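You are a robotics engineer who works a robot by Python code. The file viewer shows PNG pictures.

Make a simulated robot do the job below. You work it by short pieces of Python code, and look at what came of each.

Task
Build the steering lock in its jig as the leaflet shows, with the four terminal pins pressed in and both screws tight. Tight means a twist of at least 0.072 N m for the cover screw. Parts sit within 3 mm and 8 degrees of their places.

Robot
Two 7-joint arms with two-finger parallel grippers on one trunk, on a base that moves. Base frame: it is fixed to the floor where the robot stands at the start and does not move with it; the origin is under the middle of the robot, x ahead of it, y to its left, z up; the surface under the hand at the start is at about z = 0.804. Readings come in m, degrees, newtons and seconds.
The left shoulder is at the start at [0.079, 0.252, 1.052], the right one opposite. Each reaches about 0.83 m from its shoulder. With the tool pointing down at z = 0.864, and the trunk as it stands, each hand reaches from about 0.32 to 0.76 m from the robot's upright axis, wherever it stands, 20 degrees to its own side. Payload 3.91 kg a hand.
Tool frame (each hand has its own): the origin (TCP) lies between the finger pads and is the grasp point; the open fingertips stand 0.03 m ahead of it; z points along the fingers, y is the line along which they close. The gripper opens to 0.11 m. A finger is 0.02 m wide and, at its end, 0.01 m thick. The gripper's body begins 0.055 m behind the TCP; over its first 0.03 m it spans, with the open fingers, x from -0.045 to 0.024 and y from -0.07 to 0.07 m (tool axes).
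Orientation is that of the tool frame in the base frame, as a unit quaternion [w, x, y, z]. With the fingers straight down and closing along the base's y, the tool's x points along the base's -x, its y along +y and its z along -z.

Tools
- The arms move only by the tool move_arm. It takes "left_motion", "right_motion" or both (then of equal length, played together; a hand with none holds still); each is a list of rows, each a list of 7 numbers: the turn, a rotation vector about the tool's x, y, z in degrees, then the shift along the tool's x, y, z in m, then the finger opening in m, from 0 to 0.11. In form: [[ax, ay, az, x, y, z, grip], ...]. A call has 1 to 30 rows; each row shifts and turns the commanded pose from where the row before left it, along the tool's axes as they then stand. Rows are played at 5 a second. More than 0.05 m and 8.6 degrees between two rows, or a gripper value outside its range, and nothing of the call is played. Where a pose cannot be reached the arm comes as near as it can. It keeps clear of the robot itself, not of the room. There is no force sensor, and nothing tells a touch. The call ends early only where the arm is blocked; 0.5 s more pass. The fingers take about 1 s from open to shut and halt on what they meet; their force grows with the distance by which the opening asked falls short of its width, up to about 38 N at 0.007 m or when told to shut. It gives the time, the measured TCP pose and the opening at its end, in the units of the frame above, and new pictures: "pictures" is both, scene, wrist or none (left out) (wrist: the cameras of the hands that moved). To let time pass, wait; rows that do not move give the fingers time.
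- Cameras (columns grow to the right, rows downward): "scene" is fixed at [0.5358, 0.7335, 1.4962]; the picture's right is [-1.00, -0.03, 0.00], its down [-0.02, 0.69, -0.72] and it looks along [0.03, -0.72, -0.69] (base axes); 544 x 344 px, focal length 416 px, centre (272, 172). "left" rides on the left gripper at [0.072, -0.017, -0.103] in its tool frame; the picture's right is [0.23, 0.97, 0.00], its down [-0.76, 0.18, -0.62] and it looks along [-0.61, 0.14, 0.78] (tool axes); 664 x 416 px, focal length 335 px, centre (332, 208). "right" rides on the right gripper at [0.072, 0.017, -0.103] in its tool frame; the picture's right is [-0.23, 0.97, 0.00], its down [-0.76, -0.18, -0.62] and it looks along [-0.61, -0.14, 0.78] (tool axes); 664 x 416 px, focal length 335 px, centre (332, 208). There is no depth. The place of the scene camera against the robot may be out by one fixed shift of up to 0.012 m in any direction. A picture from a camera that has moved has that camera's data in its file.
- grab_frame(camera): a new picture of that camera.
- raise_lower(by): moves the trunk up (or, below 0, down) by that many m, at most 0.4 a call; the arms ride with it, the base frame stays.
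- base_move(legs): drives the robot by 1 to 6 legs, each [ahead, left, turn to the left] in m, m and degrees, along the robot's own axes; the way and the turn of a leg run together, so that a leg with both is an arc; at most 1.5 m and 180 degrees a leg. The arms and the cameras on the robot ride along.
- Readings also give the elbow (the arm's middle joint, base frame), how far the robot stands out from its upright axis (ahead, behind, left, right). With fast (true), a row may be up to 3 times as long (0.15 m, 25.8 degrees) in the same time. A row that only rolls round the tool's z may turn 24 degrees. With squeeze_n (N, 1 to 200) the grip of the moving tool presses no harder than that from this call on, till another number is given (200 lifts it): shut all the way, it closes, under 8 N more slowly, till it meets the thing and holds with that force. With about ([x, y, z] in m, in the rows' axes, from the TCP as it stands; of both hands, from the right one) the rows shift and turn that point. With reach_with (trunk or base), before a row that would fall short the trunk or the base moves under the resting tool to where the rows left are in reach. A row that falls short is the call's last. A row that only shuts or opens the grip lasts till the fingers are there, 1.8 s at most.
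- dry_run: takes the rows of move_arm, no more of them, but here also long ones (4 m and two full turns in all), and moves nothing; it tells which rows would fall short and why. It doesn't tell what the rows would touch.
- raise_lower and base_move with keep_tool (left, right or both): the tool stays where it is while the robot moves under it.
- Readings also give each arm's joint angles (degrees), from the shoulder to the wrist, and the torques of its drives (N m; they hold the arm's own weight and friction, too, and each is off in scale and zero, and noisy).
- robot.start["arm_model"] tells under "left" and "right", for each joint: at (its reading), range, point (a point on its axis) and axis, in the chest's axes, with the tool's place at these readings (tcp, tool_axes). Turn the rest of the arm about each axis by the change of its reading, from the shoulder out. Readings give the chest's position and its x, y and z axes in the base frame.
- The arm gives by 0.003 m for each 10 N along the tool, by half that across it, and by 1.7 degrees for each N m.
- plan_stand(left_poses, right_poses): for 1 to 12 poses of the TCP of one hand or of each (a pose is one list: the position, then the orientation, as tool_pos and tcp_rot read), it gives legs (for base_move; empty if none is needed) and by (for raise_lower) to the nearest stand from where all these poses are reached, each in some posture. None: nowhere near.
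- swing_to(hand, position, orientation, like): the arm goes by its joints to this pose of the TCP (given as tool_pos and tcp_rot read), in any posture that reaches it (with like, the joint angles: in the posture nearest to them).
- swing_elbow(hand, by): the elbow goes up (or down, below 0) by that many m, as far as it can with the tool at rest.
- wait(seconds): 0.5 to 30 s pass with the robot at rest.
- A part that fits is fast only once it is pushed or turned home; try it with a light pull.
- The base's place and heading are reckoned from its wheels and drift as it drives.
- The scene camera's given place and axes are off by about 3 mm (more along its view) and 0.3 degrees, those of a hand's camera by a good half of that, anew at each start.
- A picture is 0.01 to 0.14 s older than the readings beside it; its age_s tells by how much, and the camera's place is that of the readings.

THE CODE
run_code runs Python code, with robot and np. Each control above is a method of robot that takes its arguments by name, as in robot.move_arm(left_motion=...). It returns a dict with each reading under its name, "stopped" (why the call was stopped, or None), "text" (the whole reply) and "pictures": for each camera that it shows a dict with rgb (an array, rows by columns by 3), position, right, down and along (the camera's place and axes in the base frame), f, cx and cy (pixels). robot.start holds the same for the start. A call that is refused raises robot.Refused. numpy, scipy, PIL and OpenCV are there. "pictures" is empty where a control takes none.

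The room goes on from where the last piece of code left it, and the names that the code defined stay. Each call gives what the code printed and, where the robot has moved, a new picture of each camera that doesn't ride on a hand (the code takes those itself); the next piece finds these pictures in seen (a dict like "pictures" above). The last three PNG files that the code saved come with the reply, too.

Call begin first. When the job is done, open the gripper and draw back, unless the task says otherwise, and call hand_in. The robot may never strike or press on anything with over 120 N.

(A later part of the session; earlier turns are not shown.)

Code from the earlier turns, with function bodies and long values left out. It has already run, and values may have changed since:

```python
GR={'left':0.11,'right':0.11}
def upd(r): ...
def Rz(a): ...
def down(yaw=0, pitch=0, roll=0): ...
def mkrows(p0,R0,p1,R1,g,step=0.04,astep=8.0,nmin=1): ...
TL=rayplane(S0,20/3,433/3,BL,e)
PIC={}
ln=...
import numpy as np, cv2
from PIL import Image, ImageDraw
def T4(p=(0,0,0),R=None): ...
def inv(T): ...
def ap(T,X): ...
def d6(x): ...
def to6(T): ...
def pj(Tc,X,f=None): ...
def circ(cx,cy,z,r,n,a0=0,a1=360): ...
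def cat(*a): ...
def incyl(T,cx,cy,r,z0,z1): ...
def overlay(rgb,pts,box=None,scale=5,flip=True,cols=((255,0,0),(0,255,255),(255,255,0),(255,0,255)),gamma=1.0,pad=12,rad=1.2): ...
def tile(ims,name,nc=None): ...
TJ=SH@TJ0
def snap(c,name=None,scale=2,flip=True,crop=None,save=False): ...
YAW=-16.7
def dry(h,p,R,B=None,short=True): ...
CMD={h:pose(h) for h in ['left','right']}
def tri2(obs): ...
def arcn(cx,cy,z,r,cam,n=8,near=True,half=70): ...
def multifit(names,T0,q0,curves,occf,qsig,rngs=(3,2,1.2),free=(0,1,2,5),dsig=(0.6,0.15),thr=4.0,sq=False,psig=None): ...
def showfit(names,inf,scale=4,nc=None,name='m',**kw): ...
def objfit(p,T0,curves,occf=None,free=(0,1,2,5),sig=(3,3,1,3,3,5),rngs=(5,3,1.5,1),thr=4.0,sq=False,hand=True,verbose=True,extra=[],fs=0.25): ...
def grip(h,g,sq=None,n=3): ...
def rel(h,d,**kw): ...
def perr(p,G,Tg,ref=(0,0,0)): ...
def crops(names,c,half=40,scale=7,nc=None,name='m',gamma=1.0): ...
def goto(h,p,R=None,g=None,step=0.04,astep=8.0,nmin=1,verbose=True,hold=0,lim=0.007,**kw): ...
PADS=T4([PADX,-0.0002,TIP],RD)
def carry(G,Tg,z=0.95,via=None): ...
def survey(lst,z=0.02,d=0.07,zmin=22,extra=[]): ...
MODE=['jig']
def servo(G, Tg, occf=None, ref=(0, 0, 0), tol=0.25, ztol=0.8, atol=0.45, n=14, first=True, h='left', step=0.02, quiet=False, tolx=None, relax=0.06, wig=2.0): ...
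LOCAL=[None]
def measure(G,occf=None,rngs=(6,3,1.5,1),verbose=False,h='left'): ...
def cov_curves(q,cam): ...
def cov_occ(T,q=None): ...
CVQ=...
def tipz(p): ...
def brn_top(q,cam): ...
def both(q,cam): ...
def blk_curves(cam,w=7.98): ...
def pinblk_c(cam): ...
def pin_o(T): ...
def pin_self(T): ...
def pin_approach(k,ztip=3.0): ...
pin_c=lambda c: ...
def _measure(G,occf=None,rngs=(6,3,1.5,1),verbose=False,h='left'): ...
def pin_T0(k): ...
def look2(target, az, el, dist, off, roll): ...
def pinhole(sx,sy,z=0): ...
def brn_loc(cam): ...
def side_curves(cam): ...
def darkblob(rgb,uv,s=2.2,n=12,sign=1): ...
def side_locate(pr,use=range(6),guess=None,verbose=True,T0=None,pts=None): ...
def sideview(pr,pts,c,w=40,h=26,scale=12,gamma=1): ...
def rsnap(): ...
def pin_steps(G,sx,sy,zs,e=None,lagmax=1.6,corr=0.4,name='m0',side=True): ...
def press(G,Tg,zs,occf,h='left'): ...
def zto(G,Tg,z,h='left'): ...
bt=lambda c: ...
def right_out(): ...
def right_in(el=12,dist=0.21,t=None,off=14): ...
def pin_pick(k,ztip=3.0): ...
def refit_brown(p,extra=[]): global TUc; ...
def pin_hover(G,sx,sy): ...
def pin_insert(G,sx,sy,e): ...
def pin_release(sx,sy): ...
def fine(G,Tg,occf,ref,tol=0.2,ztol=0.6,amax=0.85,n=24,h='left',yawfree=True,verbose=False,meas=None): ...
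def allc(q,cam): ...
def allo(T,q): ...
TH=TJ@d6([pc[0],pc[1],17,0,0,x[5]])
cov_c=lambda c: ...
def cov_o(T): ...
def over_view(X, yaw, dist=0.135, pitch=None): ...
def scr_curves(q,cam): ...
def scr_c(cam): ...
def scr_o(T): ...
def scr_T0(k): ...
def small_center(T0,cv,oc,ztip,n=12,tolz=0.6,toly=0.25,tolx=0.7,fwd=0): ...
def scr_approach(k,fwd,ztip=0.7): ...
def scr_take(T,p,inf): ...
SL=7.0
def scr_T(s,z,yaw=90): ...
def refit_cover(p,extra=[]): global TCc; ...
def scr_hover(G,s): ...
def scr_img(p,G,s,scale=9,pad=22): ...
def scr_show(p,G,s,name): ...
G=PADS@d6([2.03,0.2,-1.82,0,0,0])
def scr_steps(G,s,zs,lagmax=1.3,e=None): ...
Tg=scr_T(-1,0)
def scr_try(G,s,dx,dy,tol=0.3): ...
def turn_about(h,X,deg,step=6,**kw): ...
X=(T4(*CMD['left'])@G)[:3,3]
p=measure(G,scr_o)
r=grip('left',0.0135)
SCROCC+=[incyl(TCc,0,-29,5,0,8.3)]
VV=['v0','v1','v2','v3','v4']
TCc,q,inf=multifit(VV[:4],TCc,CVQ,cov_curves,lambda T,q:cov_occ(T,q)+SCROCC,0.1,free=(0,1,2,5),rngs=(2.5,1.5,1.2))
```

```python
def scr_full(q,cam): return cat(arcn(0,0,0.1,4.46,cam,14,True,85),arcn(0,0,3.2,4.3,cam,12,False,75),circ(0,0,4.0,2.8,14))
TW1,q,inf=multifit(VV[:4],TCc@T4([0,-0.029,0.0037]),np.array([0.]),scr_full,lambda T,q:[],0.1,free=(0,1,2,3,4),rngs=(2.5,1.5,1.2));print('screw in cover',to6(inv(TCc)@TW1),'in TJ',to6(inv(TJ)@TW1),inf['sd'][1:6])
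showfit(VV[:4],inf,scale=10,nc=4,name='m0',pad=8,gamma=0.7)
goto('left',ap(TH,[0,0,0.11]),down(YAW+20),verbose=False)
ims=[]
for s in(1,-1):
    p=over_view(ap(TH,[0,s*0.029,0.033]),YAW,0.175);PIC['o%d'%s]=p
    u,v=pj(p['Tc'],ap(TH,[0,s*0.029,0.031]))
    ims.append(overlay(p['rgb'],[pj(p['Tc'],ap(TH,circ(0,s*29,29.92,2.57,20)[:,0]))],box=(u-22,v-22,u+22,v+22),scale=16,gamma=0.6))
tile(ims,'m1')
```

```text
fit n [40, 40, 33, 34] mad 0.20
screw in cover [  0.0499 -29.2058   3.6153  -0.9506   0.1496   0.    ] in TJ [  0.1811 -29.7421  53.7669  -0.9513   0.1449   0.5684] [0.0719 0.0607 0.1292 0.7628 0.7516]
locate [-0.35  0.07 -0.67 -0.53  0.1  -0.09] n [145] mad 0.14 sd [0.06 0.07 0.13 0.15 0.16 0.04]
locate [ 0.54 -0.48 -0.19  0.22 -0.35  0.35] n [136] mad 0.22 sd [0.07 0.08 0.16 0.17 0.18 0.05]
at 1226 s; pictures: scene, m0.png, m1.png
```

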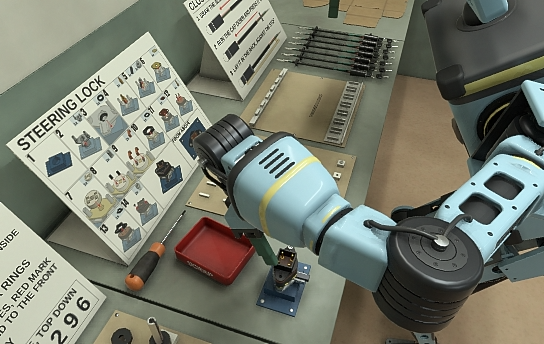

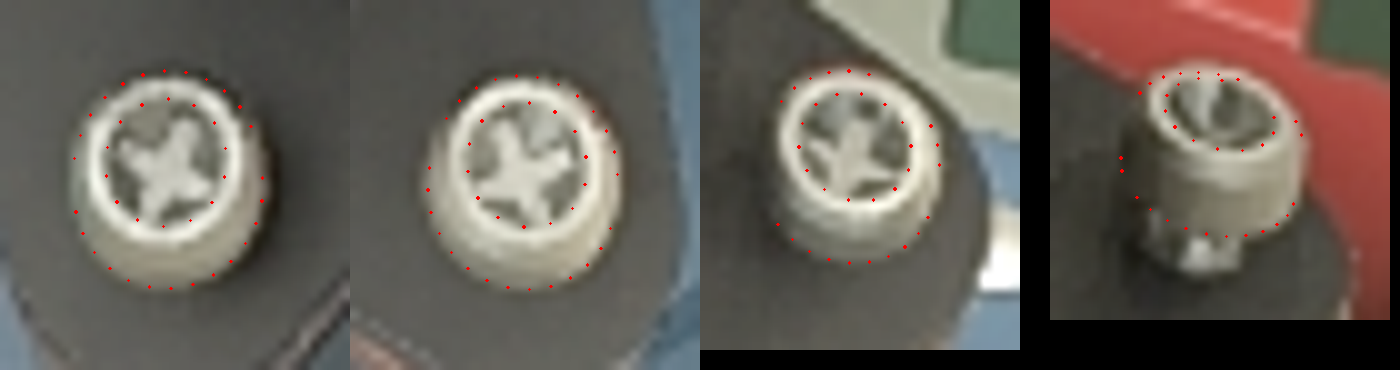

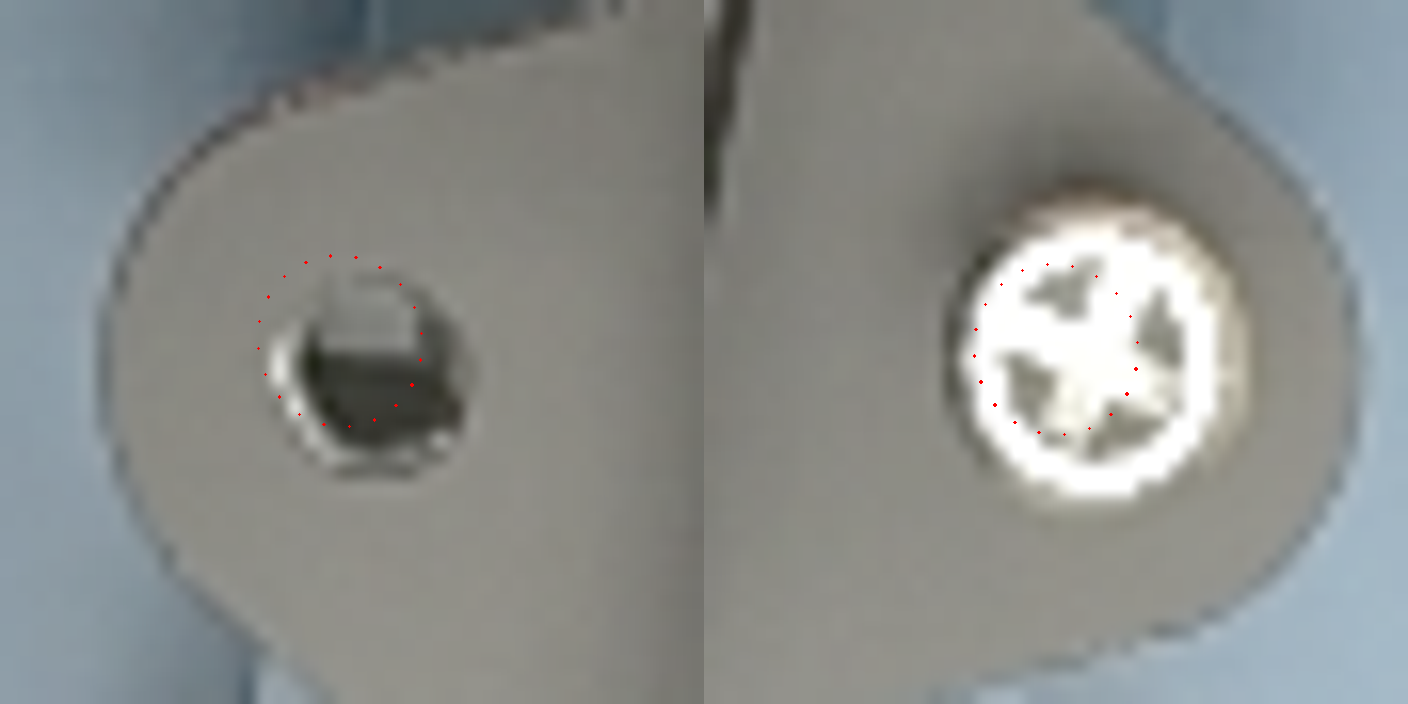

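```python
TH=TCc@d6([0.2,-0.3,0,0,0,-0.3]);x=to6(inv(TJ)@TH);TH=TJ@d6([x[0],x[1],17,0,0,x[5]]);print(to6(inv(TJ)@TH))
goto('left',ap(TH,[0,0,0.11]),down(YAW),verbose=False)
T,p,inf=scr_approach(2,-2.3,ztip=1.7)
```

```text
[ 0.0444 -0.8362 17.      0.      0.      0.2684]
board [ 0.46 -0.35  0.85 -0.12  0.27 -0.09] n [243] mad 0.20 sd [0.13 0.08 0.1  0.05 0.09 0.02]
board [ 0.79 -0.38  0.61 -0.02 -0.22 -0.  ] n [197] mad 0.26 sd [0.12 0.06 0.08 0.06 0.15 0.02]
in pads [-1.17 -0.38 -3.68  0.04  0.17  0.01] [27] mad 0.10 board mad 0.23 read tip 3.32
in pads [-2.17  0.04 -1.2   0.03  0.26  0.03] [26] mad 0.10 board mad 0.26 read tip 2.12
at 1235 s; pictures: scene, m0.png
```

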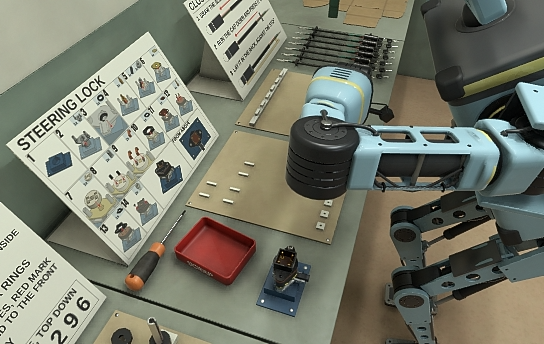

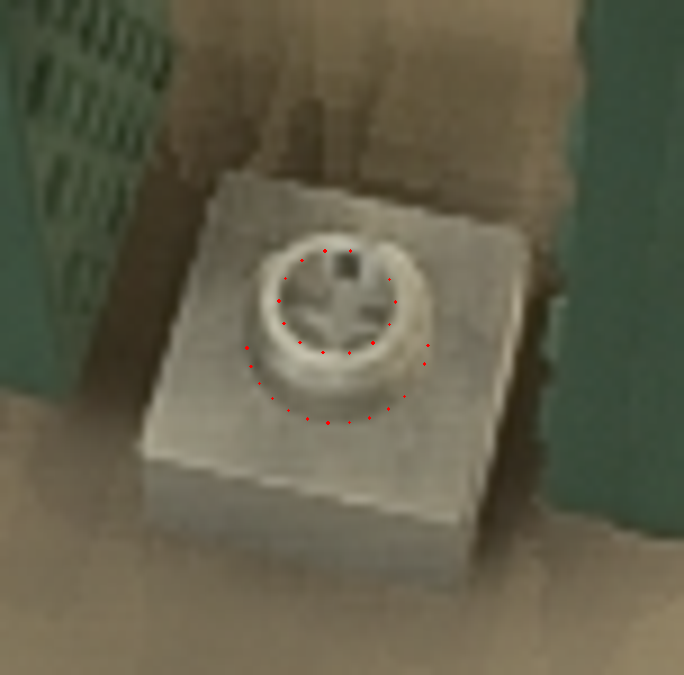

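```python
G,G2=scr_take(T,p,inf)
```

```text
grip 0.0084 None
objfit [0.22 0.02] sd [0.05 0.06] n [18] mad 0.20
[-1.95  0.19 -1.2   0.    0.    0.  ] 0.0084
at 1239 s; pictures: scene, m0.png
```

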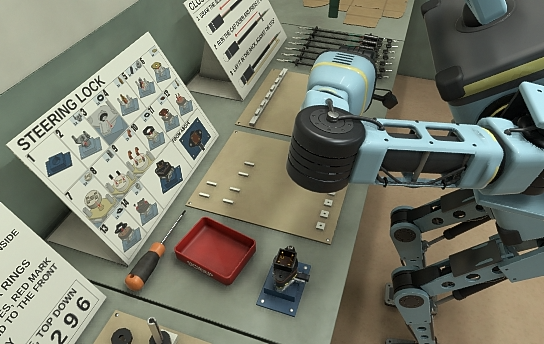

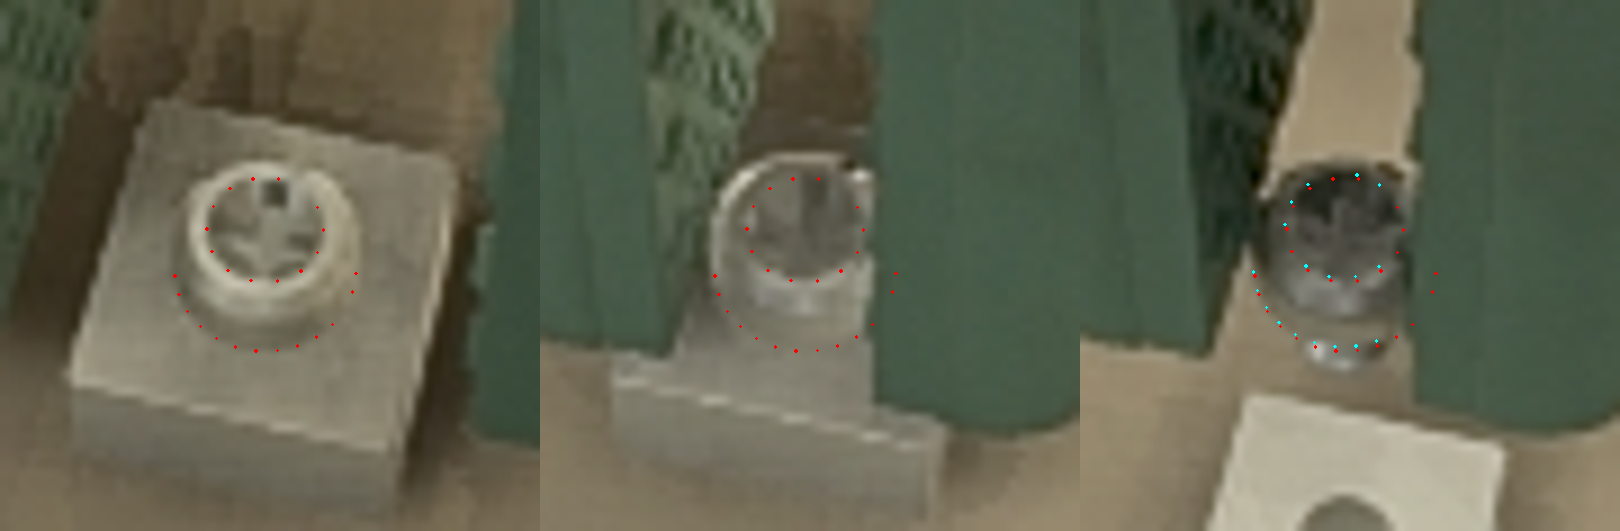

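```python
G=PADS@d6([-2.0,0.19,-1.2,0,0,0])
OFFS={1:(0.25,-0.25),-1:(0,0)}
def scr_T(s,z,yaw=90): return TCc@T4(np.array([OFFS[s][0],s*29+OFFS[s][1],z])*1e-3,Rz(yaw))
MODE[0]='jig';LOCAL[0]=None
carry(G,scr_T(1,30),z=0.95)
p,e=servo(G,scr_T(1,34),scr_o,n=2,tol=1,quiet=True)
T,inf=objfit(p,TCc,cov_c,cov_occ,free=(0,1,5),sig=(.6,.6,1,1,1,.6),extra=SCROCC+scr_o(p['Tt']@G),rngs=(2.5,1.5,1))
p,e=servo(G,scr_T(1,22),scr_o,n=2,tol=1,quiet=True,step=0.008)
LOCAL[0]=(TCc,cov_c,SCROCC+cov_occ(TCc))
p,e=servo(G,scr_T(1,SL+1.8),scr_o,tol=0.25,ztol=0.7,atol=0.5,quiet=True,step=0.006,wig=0,relax=0.05);print('local',p['lshift'],p['linf']['n'],p['linf']['mad'])
scr_show(p,G,1,'m1')
```

```text
servo 1 [ 0.95 -0.38  0.3   0.27  0.06  0.  ] n 69 mad 0.12
objfit [-0.11  0.03  0.03] sd [0.02 0.03 0.09] n [147] mad 0.33
 servo 0 [-0.44 -0.28 -0.02  0.01  0.02 -0.05] n 66 mad 0.12
local weak [125] 0.4154156351003834
local weak [126] 0.41637234559308
local weak [127] 0.40135288889737364
 servo 12 [-0.08  0.06 -0.33 -0.24  0.34 -0.14] n 62 mad 0.20
local [-0.2162 -0.0968  0.    ] [127] 0.40135288889737364
at 1252 s; pictures: scene, m1.png
```

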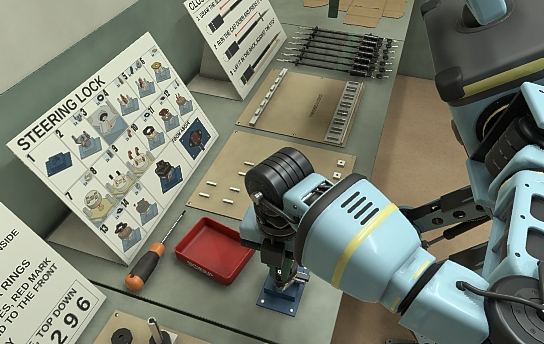

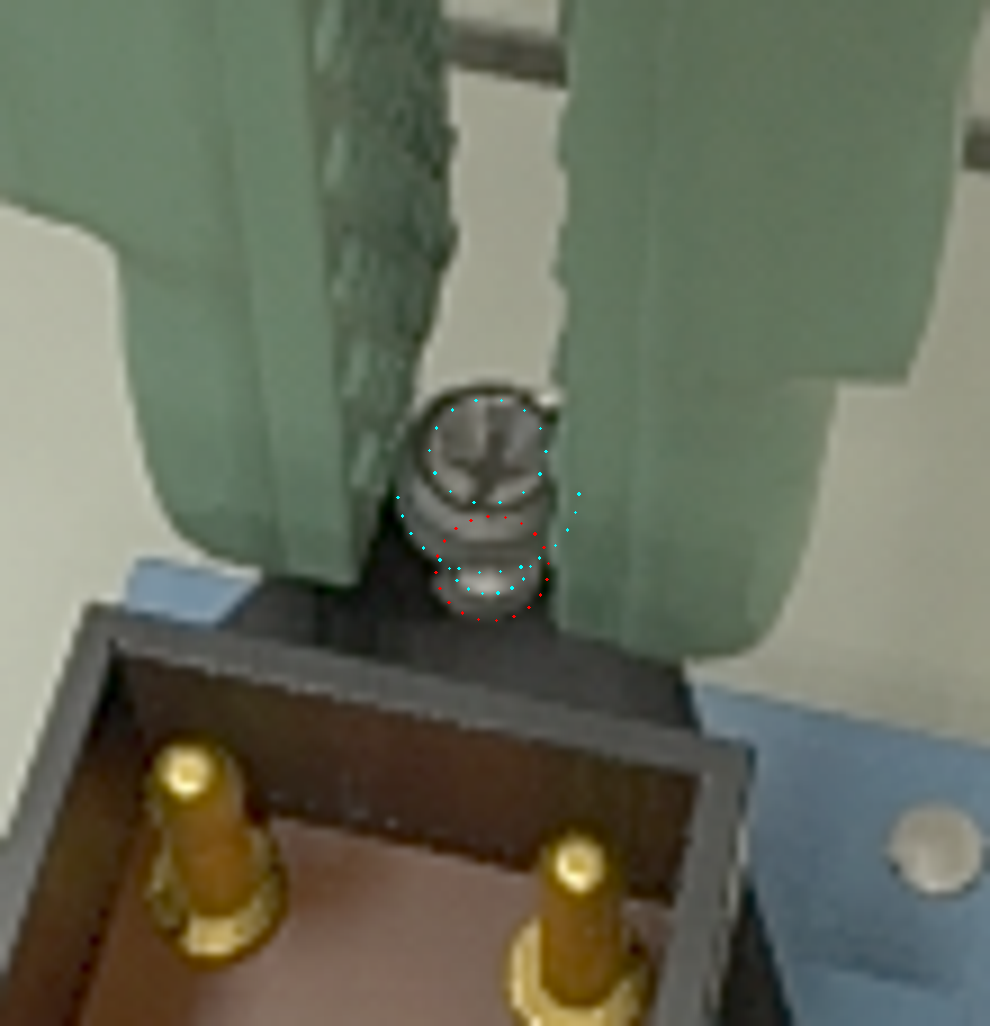

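```python
LOCAL[0]=None
p,e=scr_steps(G,1,[5.5,4.2,3.0,2.0,1.0])
```

```text
z cmd 5.5 is [-0.16  0.01  5.46 -0.23  0.26 -0.12] lag -0.04  tq [10.71, -0.85, 8.03, 1.32]
 z cmd 4.2 is [ 0.24  0.14  5.13 -0.23  0.18 -0.12] lag 0.93  tq [11.45, -0.8, 7.99, 1.43]
 z cmd 3.0 is [ 0.38  0.5   3.44 -0.23  0.3  -0.24] lag 0.44  tq [10.74, -1.39, 8.16, 1.1]
 z cmd 2.0 is [ 0.32  1.16  2.97 -0.19  0.32 -0.22] lag 0.97  tq [10.54, -1.95, 7.99, 0.88]
 z cmd 1.0 is [ 0.37  1.    3.21 -0.13  0.32 -0.13] lag 2.21  tq [9.61, -2.42, 6.75, 1.61]
 -> contact
at 1255 s; pictures: scene, m0.png
```

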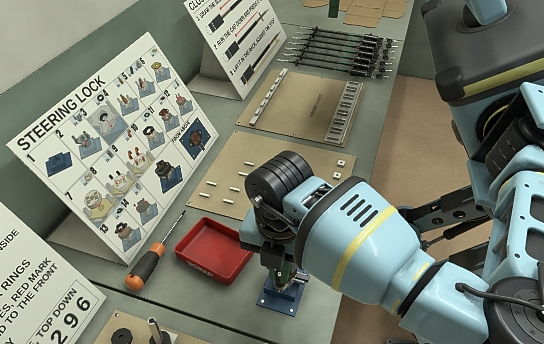

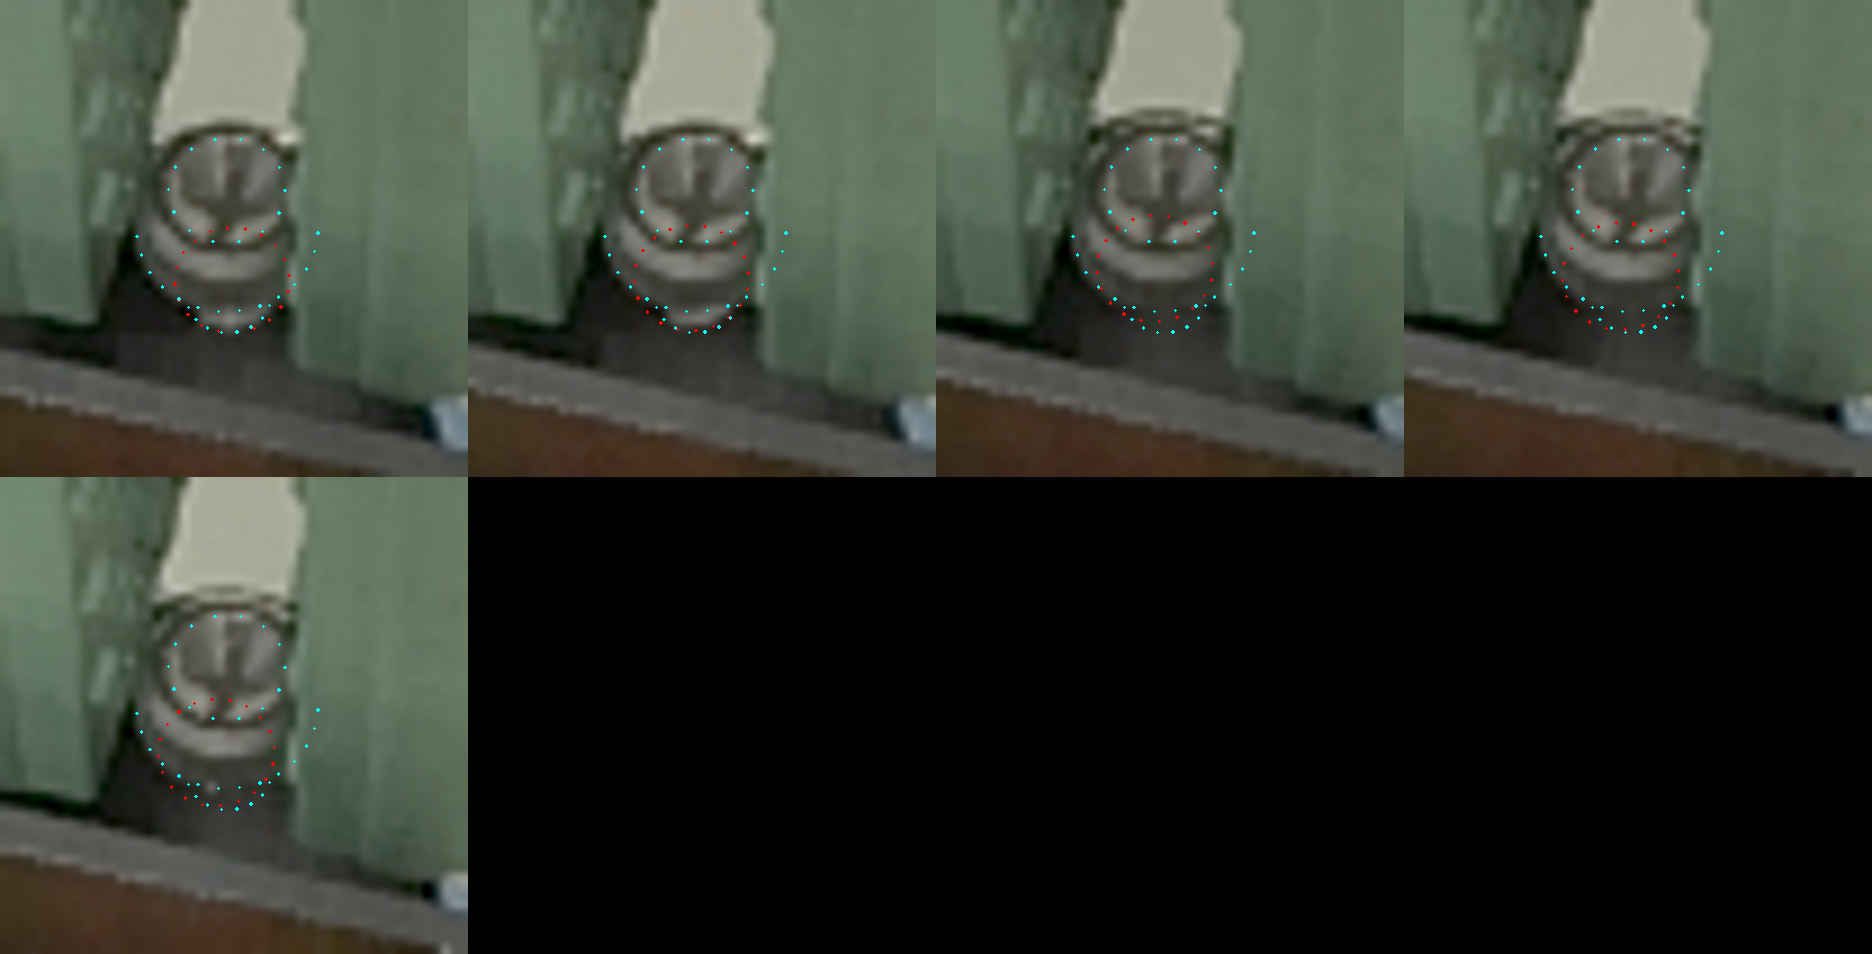

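```python
Tg=scr_T(1,0)
zto(G,Tg,2.3)
X=(T4(*CMD['left'])@G)[:3,3]
turn_about('left',X,-10,step=4)
p=measure(G,scr_o);print(np.round(perr(p,G,Tg),2))
zto(G,Tg,3.2)
r=grip('left',0.0135);assert r['left_grip_width']>0.0115
rel('left',(0,0,20),hold=1,step=0.008,verbose=False)
grip('left',0.095)
SCROCC+=[incyl(TCc,0,29,5,0,8.3)]
VV=survey([(YAW+90,0),(YAW+45,0),(YAW,0),(YAW-45,0),(YAW,25)],z=0.04,d=0.062,zmin=None)
def fit_screws(VV,z0=(3.6,3.6)):
    global TCc,TH
    TCc,q,inf=multifit(VV,TCc,CVQ,cov_curves,lambda T,q:cov_occ(T,q)+SCROCC,0.1,free=(0,1,2,5),rngs=(2.5,1.5,1.2));print('cover in TJ',to6(inv(TJ)@TCc))
    out={}
    for s,z in zip((-1,1),z0):
        TW,q,inf=multifit(VV,TCc@T4([0,s*0.029,z*1e-3]),np.array([0.]),scr_full,lambda T,q:cov_occ(TCc),0.1,free=(0,1,2,3,4),rngs=(2.5,1.5,1.2));print('screw',s,'in cover',np.round(to6(inv(TCc)@TW),2),np.round(inf['sd'][1:6],2));out[s]=TW
    return out
TWs=fit_screws(VV)
crops(VV,ap(TH,[0,0,0.034]),half=85,scale=3.5,nc=3,name='m0',gamma=0.6)
```

```text
[  0.88   0.84   3.13  -0.08   0.47 -10.06]
grip 0.0135 None
grip 0.0957 None
locate [ 0.45  1.36 -0.21  0.33  0.15  0.27] n [105] mad 0.15 sd [0.05 0.06 0.19 0.15 0.13 0.05]
locate [-0.03 -1.16  0.76  0.   -0.06 -0.27] n [101] mad 0.11 sd [0.06 0.05 0.16 0.1  0.16 0.05]
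locate [-0.36 -0.6  -0.63 -0.09  0.17 -0.06] n [113] mad 0.13 sd [0.05 0.06 0.14 0.13 0.14 0.05]
locate [ 0.35 -0.43 -0.09 -0.01 -0.19  0.21] n [92] mad 0.12 sd [0.05 0.06 0.15 0.15 0.13 0.06]
locate [ 0.31  2.57  0.79  0.22  0.3  -0.04] n [64] mad 0.14 sd [0.11 0.07 0.15 0.11 0.19 0.09]
fit n [143, 142, 143, 145, 134] mad 0.22
cover in TJ [ 0.1156 -0.5314 50.4525  0.      0.      0.2784]
fit n [39, 40, 39, 39, 38] mad 0.20
screw -1 in cover [  0.04 -29.01   3.79  -0.78  -0.14   0.  ] [0.07 0.06 0.12 0.74 0.76]
fit n [38, 39, 38, 36, 40] mad 0.27
screw 1 in cover [ 0.28 28.99  3.65 -0.47  2.59 -0.  ] [0.07 0.07 0.12 0.85 0.79]
at 1267 s; pictures: scene, m0.png
```

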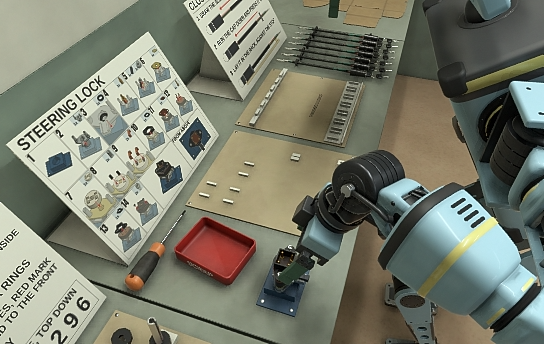

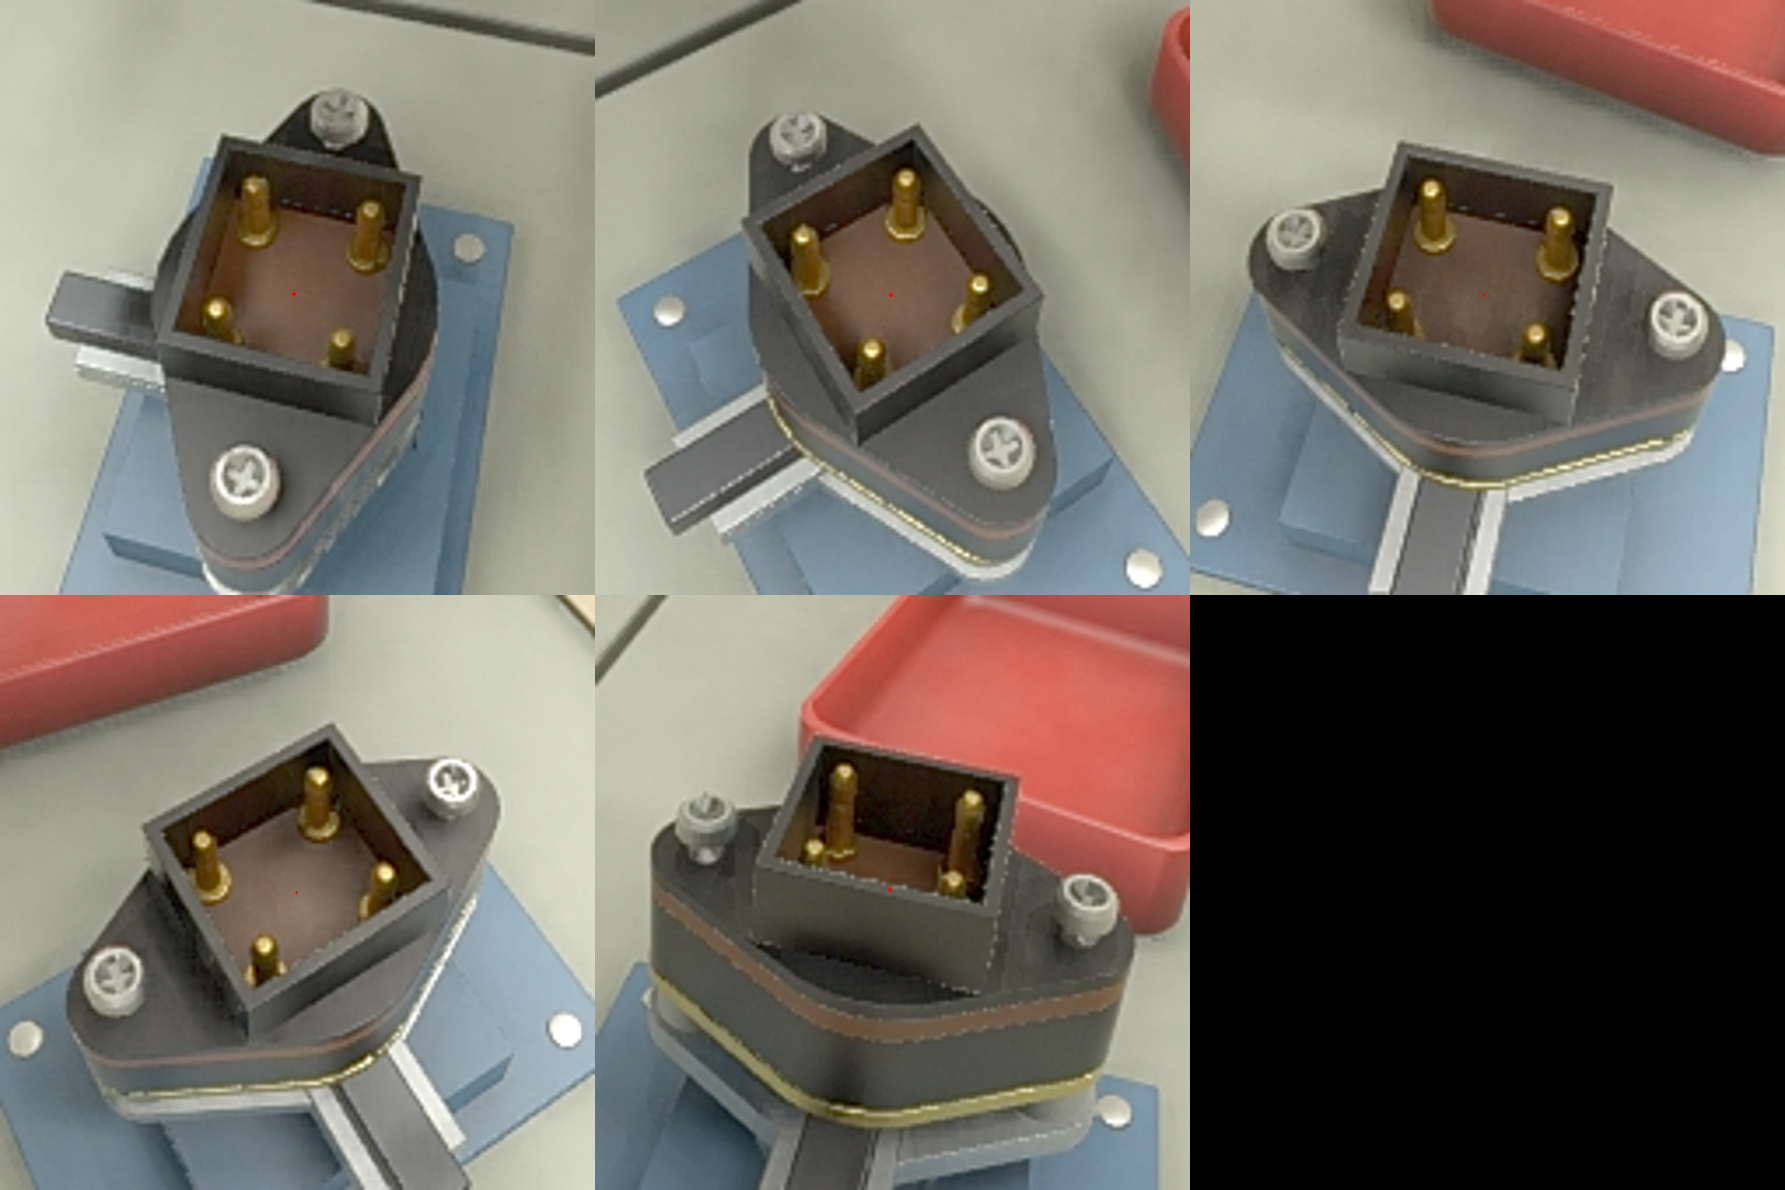

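```python
x=to6(inv(TJ)@TCc);TH=TJ@d6([x[0]+0.1,x[1],17,0,0,x[5]])
goto('left',ap(TH,[0,0,0.125]),down(YAW,10),verbose=False)
cD=np.array([0.785,0.265,0.815])
print(ap(inv(TJ),cD)*1e3)
MODE[0]='board'
def rviews(c,lst,pre):
    out=[]
    for i,(cc,y,pt,d) in enumerate(lst):
        R=down(y,pt);P=np.array(c if cc is None else cc)-R@np.array([0,0,d])
        t=dry('left',P,R)
        if 'every row' not in t: print('skip',y,pt,t[:140]);continue
        goto('left',P,R,hold=1,verbose=False);p=snap('left',pre+str(i));out.append(pre+str(i))
        print(np.round(p['tp']-CMD['left'][0],4))
    return out
grip('left',0.11)
DV=rviews(cD,[(None,YAW,20,0.13),(None,YAW+35,20,0.13),(None,YAW,40,0.11)],'d')
tile([Image.fromarray(PIC[k]['rgb']).rotate(180).resize((996,624),Image.LANCZOS) for k in DV],'m0',2)
```

```text
[262.1404  25.4941  -6.23  ]
grip 0.1099 None
[-0.0016  0.0005  0.0012]
[0.0005 0.0008 0.0023]
[0.0009 0.0008 0.0011]
at 1274 s; pictures: scene, m0.png
```

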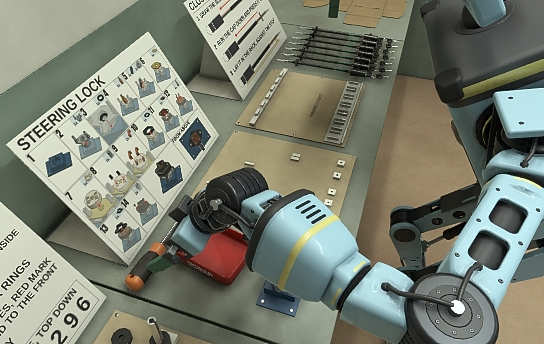

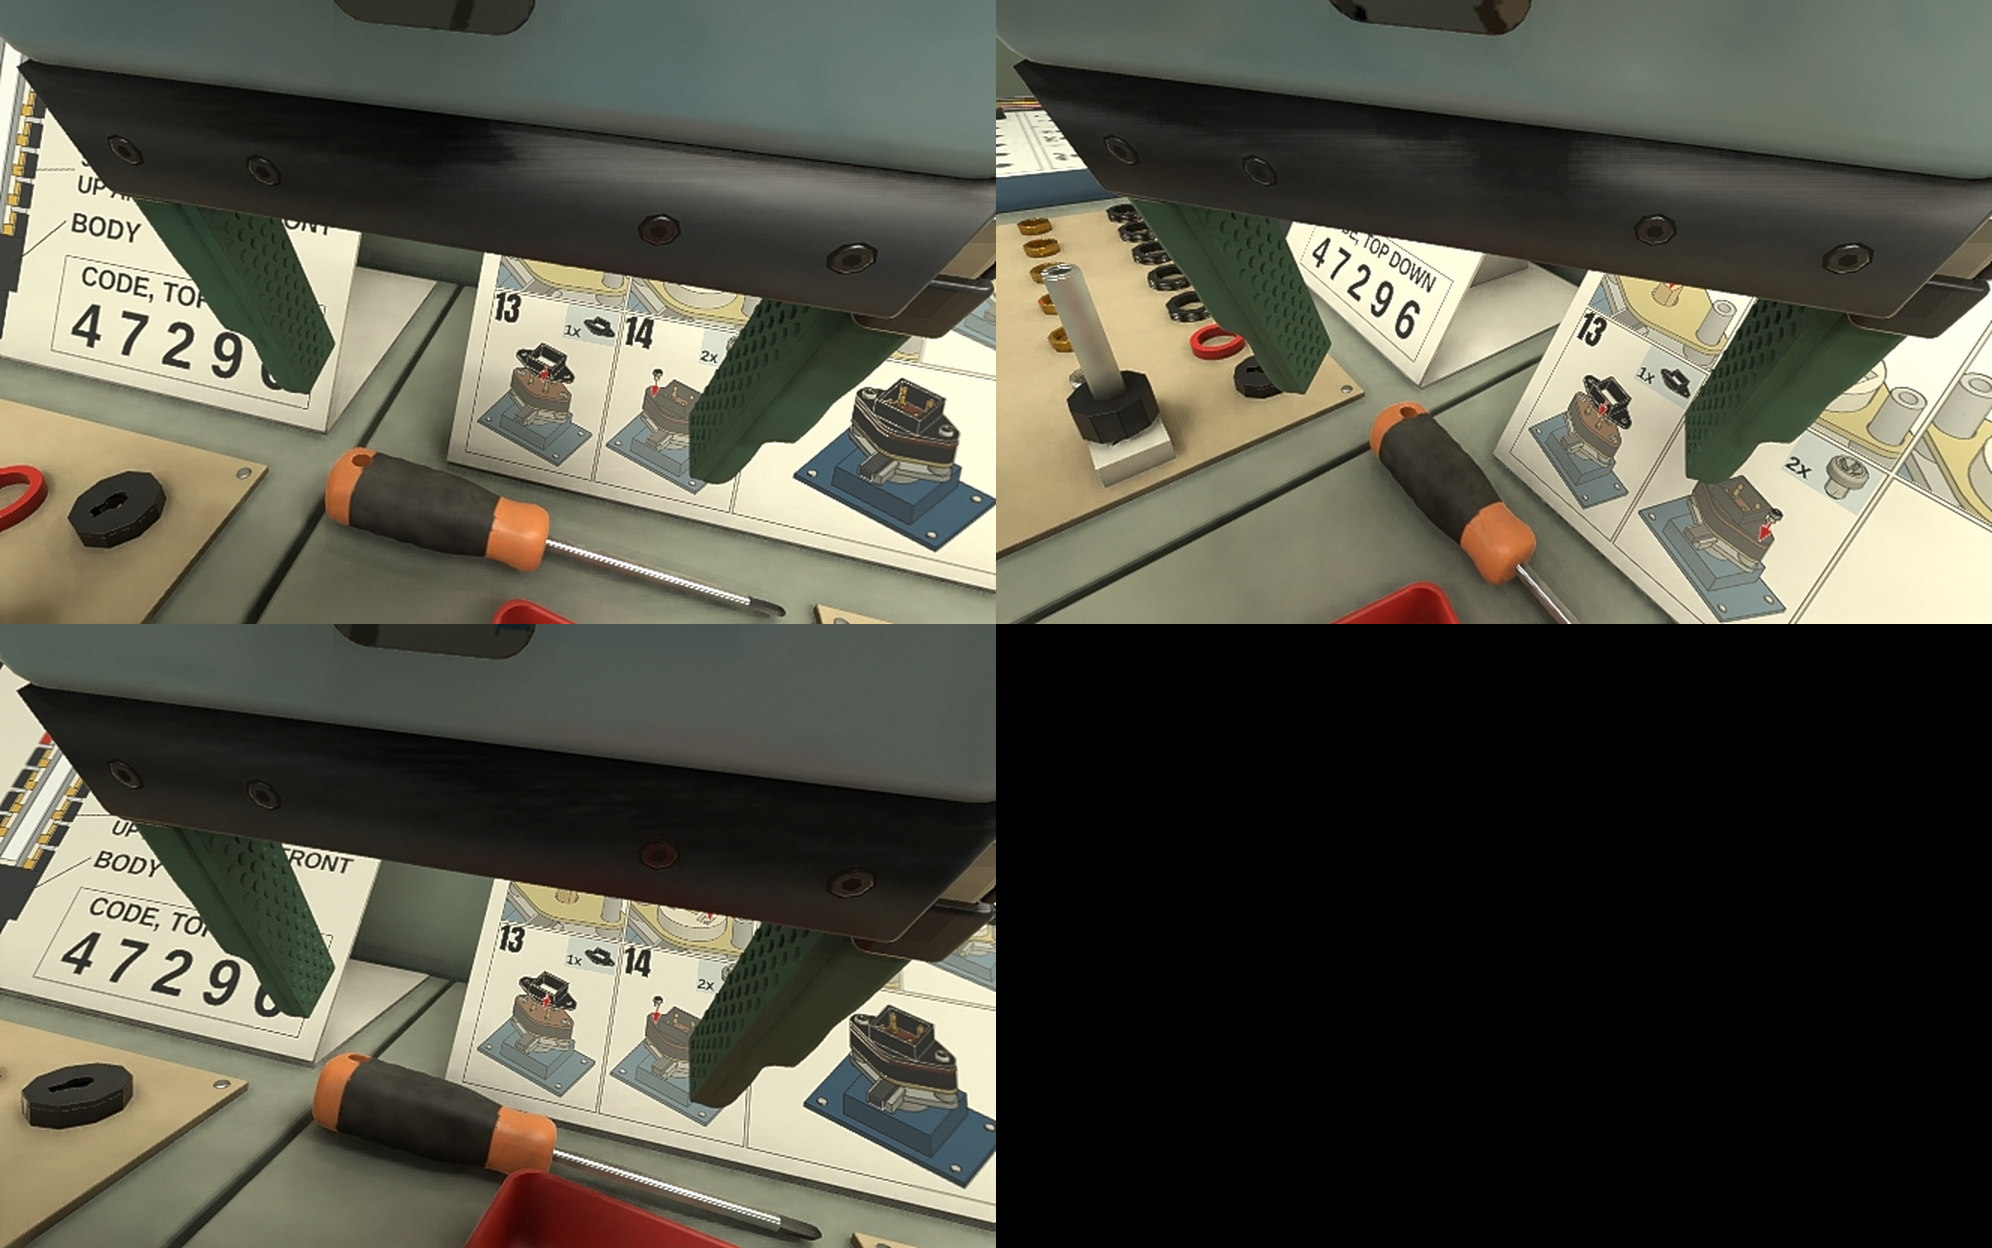

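```python
def fpx(xy,ox=0,oy=0,sc=1.5): return np.array([664-(xy[0]-ox)/sc,416-(xy[1]-oy)/sc])
Xtip,e1=tri2([(PIC['d0']['Tc'],fpx((785,613))),(PIC['d2']['Tc'],fpx((822,1235),0,624))])
Xroot,e2=tri2([(PIC['d0']['Tc'],fpx((547,546))),(PIC['d1']['Tc'],fpx((1518,570),996,0)),(PIC['d2']['Tc'],fpx((553,1156),0,624))])
print(Xtip,e1,Xroot,e2,np.linalg.norm(Xtip-Xroot));ax=(Xroot-Xtip)/np.linalg.norm(Xtip-Xroot);print(ax,np.degrees(np.arctan2(ax[1],ax[0])))
cH=Xroot+ax*0.05;print(cH)
for y,pt,rl in [(70,0,0),(70,0,10),(70,0,-10),(70,0,-20),(YAW,0,0),(YAW,10,0)]:
    for c in (cH,cH-ax*0.02):
        R=down(y,pt,rl);print(y,pt,rl,np.round(R[:,2],2),dry('left',c-R@np.array([0,0,0.02]),R)[:150])
```

```text
[0.7417 0.1462 0.8052] [[-2.4 -1.1]
 [ 2.8  0.9]] [0.7703 0.2434 0.8105] [[-0.6 -0.7]
 [-0.2  0.6]
 [ 0.5  0.1]] 0.10142841078212282
[0.2812 0.9582 0.0523] 73.6450401210396
[0.7843 0.2913 0.8131]
70 0 0 [ 0.  0. -1.] every row is in reach
70 0 0 [ 0.  0. -1.] every row is in reach
70 0 10 [-0.16  0.06 -0.98] left hand would fall short: row 7 (row 7: the arm is stretched; short by 0.011 m and 10.0 degrees; the last pose is in reach with the trunk moved by -
70 0 10 [-0.16  0.06 -0.98] left hand would fall short: row 7 (row 7: the arm is stretched; short by 0.008 m and 7.0 degrees; the last pose is in reach with the trunk moved by -0
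70 0 -10 [ 0.16 -0.06 -0.98] every row is in reach
70 0 -10 [ 0.16 -0.06 -0.98] every row is in reach
70 0 -20 [ 0.32 -0.12 -0.94] every row is in reach
70 0 -20 [ 0.32 -0.12 -0.94] every row is in reach
-16.7 0 0 [ 0.  0. -1.] every row is in reach
-16.7 0 0 [ 0.  0. -1.] every row is in reach
-16.7 10 0 [ 0.17 -0.05 -0.98] every row is in reach
-16.7 10 0 [ 0.17 -0.05 -0.98] every row is in reach
at 1274 s; pictures: scene
```

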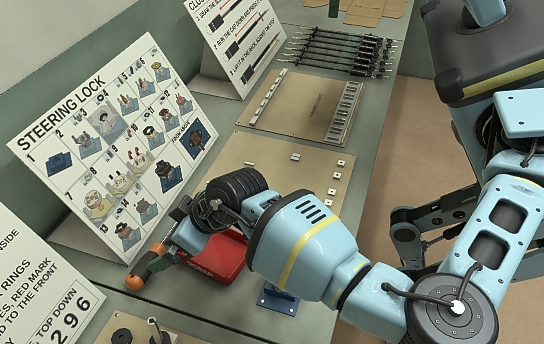

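```python
def leafdist(X): return (np.array(X)-TL)@ln
print('ln',ln,'handle to leaflet',leafdist(cH),[round(leafdist(cH+[0,0,z]),3) for z in(0.05,0.1,0.2)])
def gripper_pts(P,R,g):
    pts=[[x,y,z] for x in(-0.045,0.024) for y in(-0.07,0.07) for z in(-0.055,-0.085)]+[[x,s*(g/2+0.01),0.03] for x in(-.01,.01) for s in(1,-1)]+[[0.095,y,z] for y in(-0.05,0.02) for z in(-0.09,-0.13)]+[[x,y,-0.2] for x in(-.06,.06) for y in(-.06,.06)]
    return np.array(pts)@R.T+P
def rv(cc,y,pt,rl,d,name):
    R=down(y,pt,rl);P=np.array(cc)-R@np.array([0,0,d]);m=leafdist(gripper_pts(P,R,GR['left'])).min()
    t=dry('left',P,R);print(name,'leaflet gap %.3f'%m,t[:100])
    if 'every row' in t and m>0.012:
        goto('left',P,R,hold=1,verbose=False);snap('left',name);DV.append(name)
grip('left',0.08)
rv(cH-ax*0.02,YAW,5,0,0.085,'d3')
rv(Xtip+ax*0.02,YAW,5,0,0.06,'d4')
rv(Xtip+ax*0.02,YAW+50,0,-5,0.075,'d5')
rv(Xroot,73.6,0,-12,0.085,'d6')
rv(cH,73.6,0,-15,0.075,'d7')
tile([Image.fromarray(PIC[k]['rgb']).rotate(180).crop((82,140,582,416)).resize((1000,552),Image.LANCZOS) for k in DV[3:]],'m0',2)
```

```text
ln [-0.8308  0.2555  0.4944] handle to leaflet 0.04383441074604994 [np.float64(0.069), np.float64(0.093), np.float64(0.143)]
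grip 0.0801 None
d3 leaflet gap 0.066 every row is in reach
d4 leaflet gap 0.047 every row is in reach
d5 leaflet gap 0.027 every row is in reach
d6 leaflet gap 0.041 every row is in reach
d7 leaflet gap 0.040 every row is in reach
at 1284 s; pictures: scene, m0.png
```

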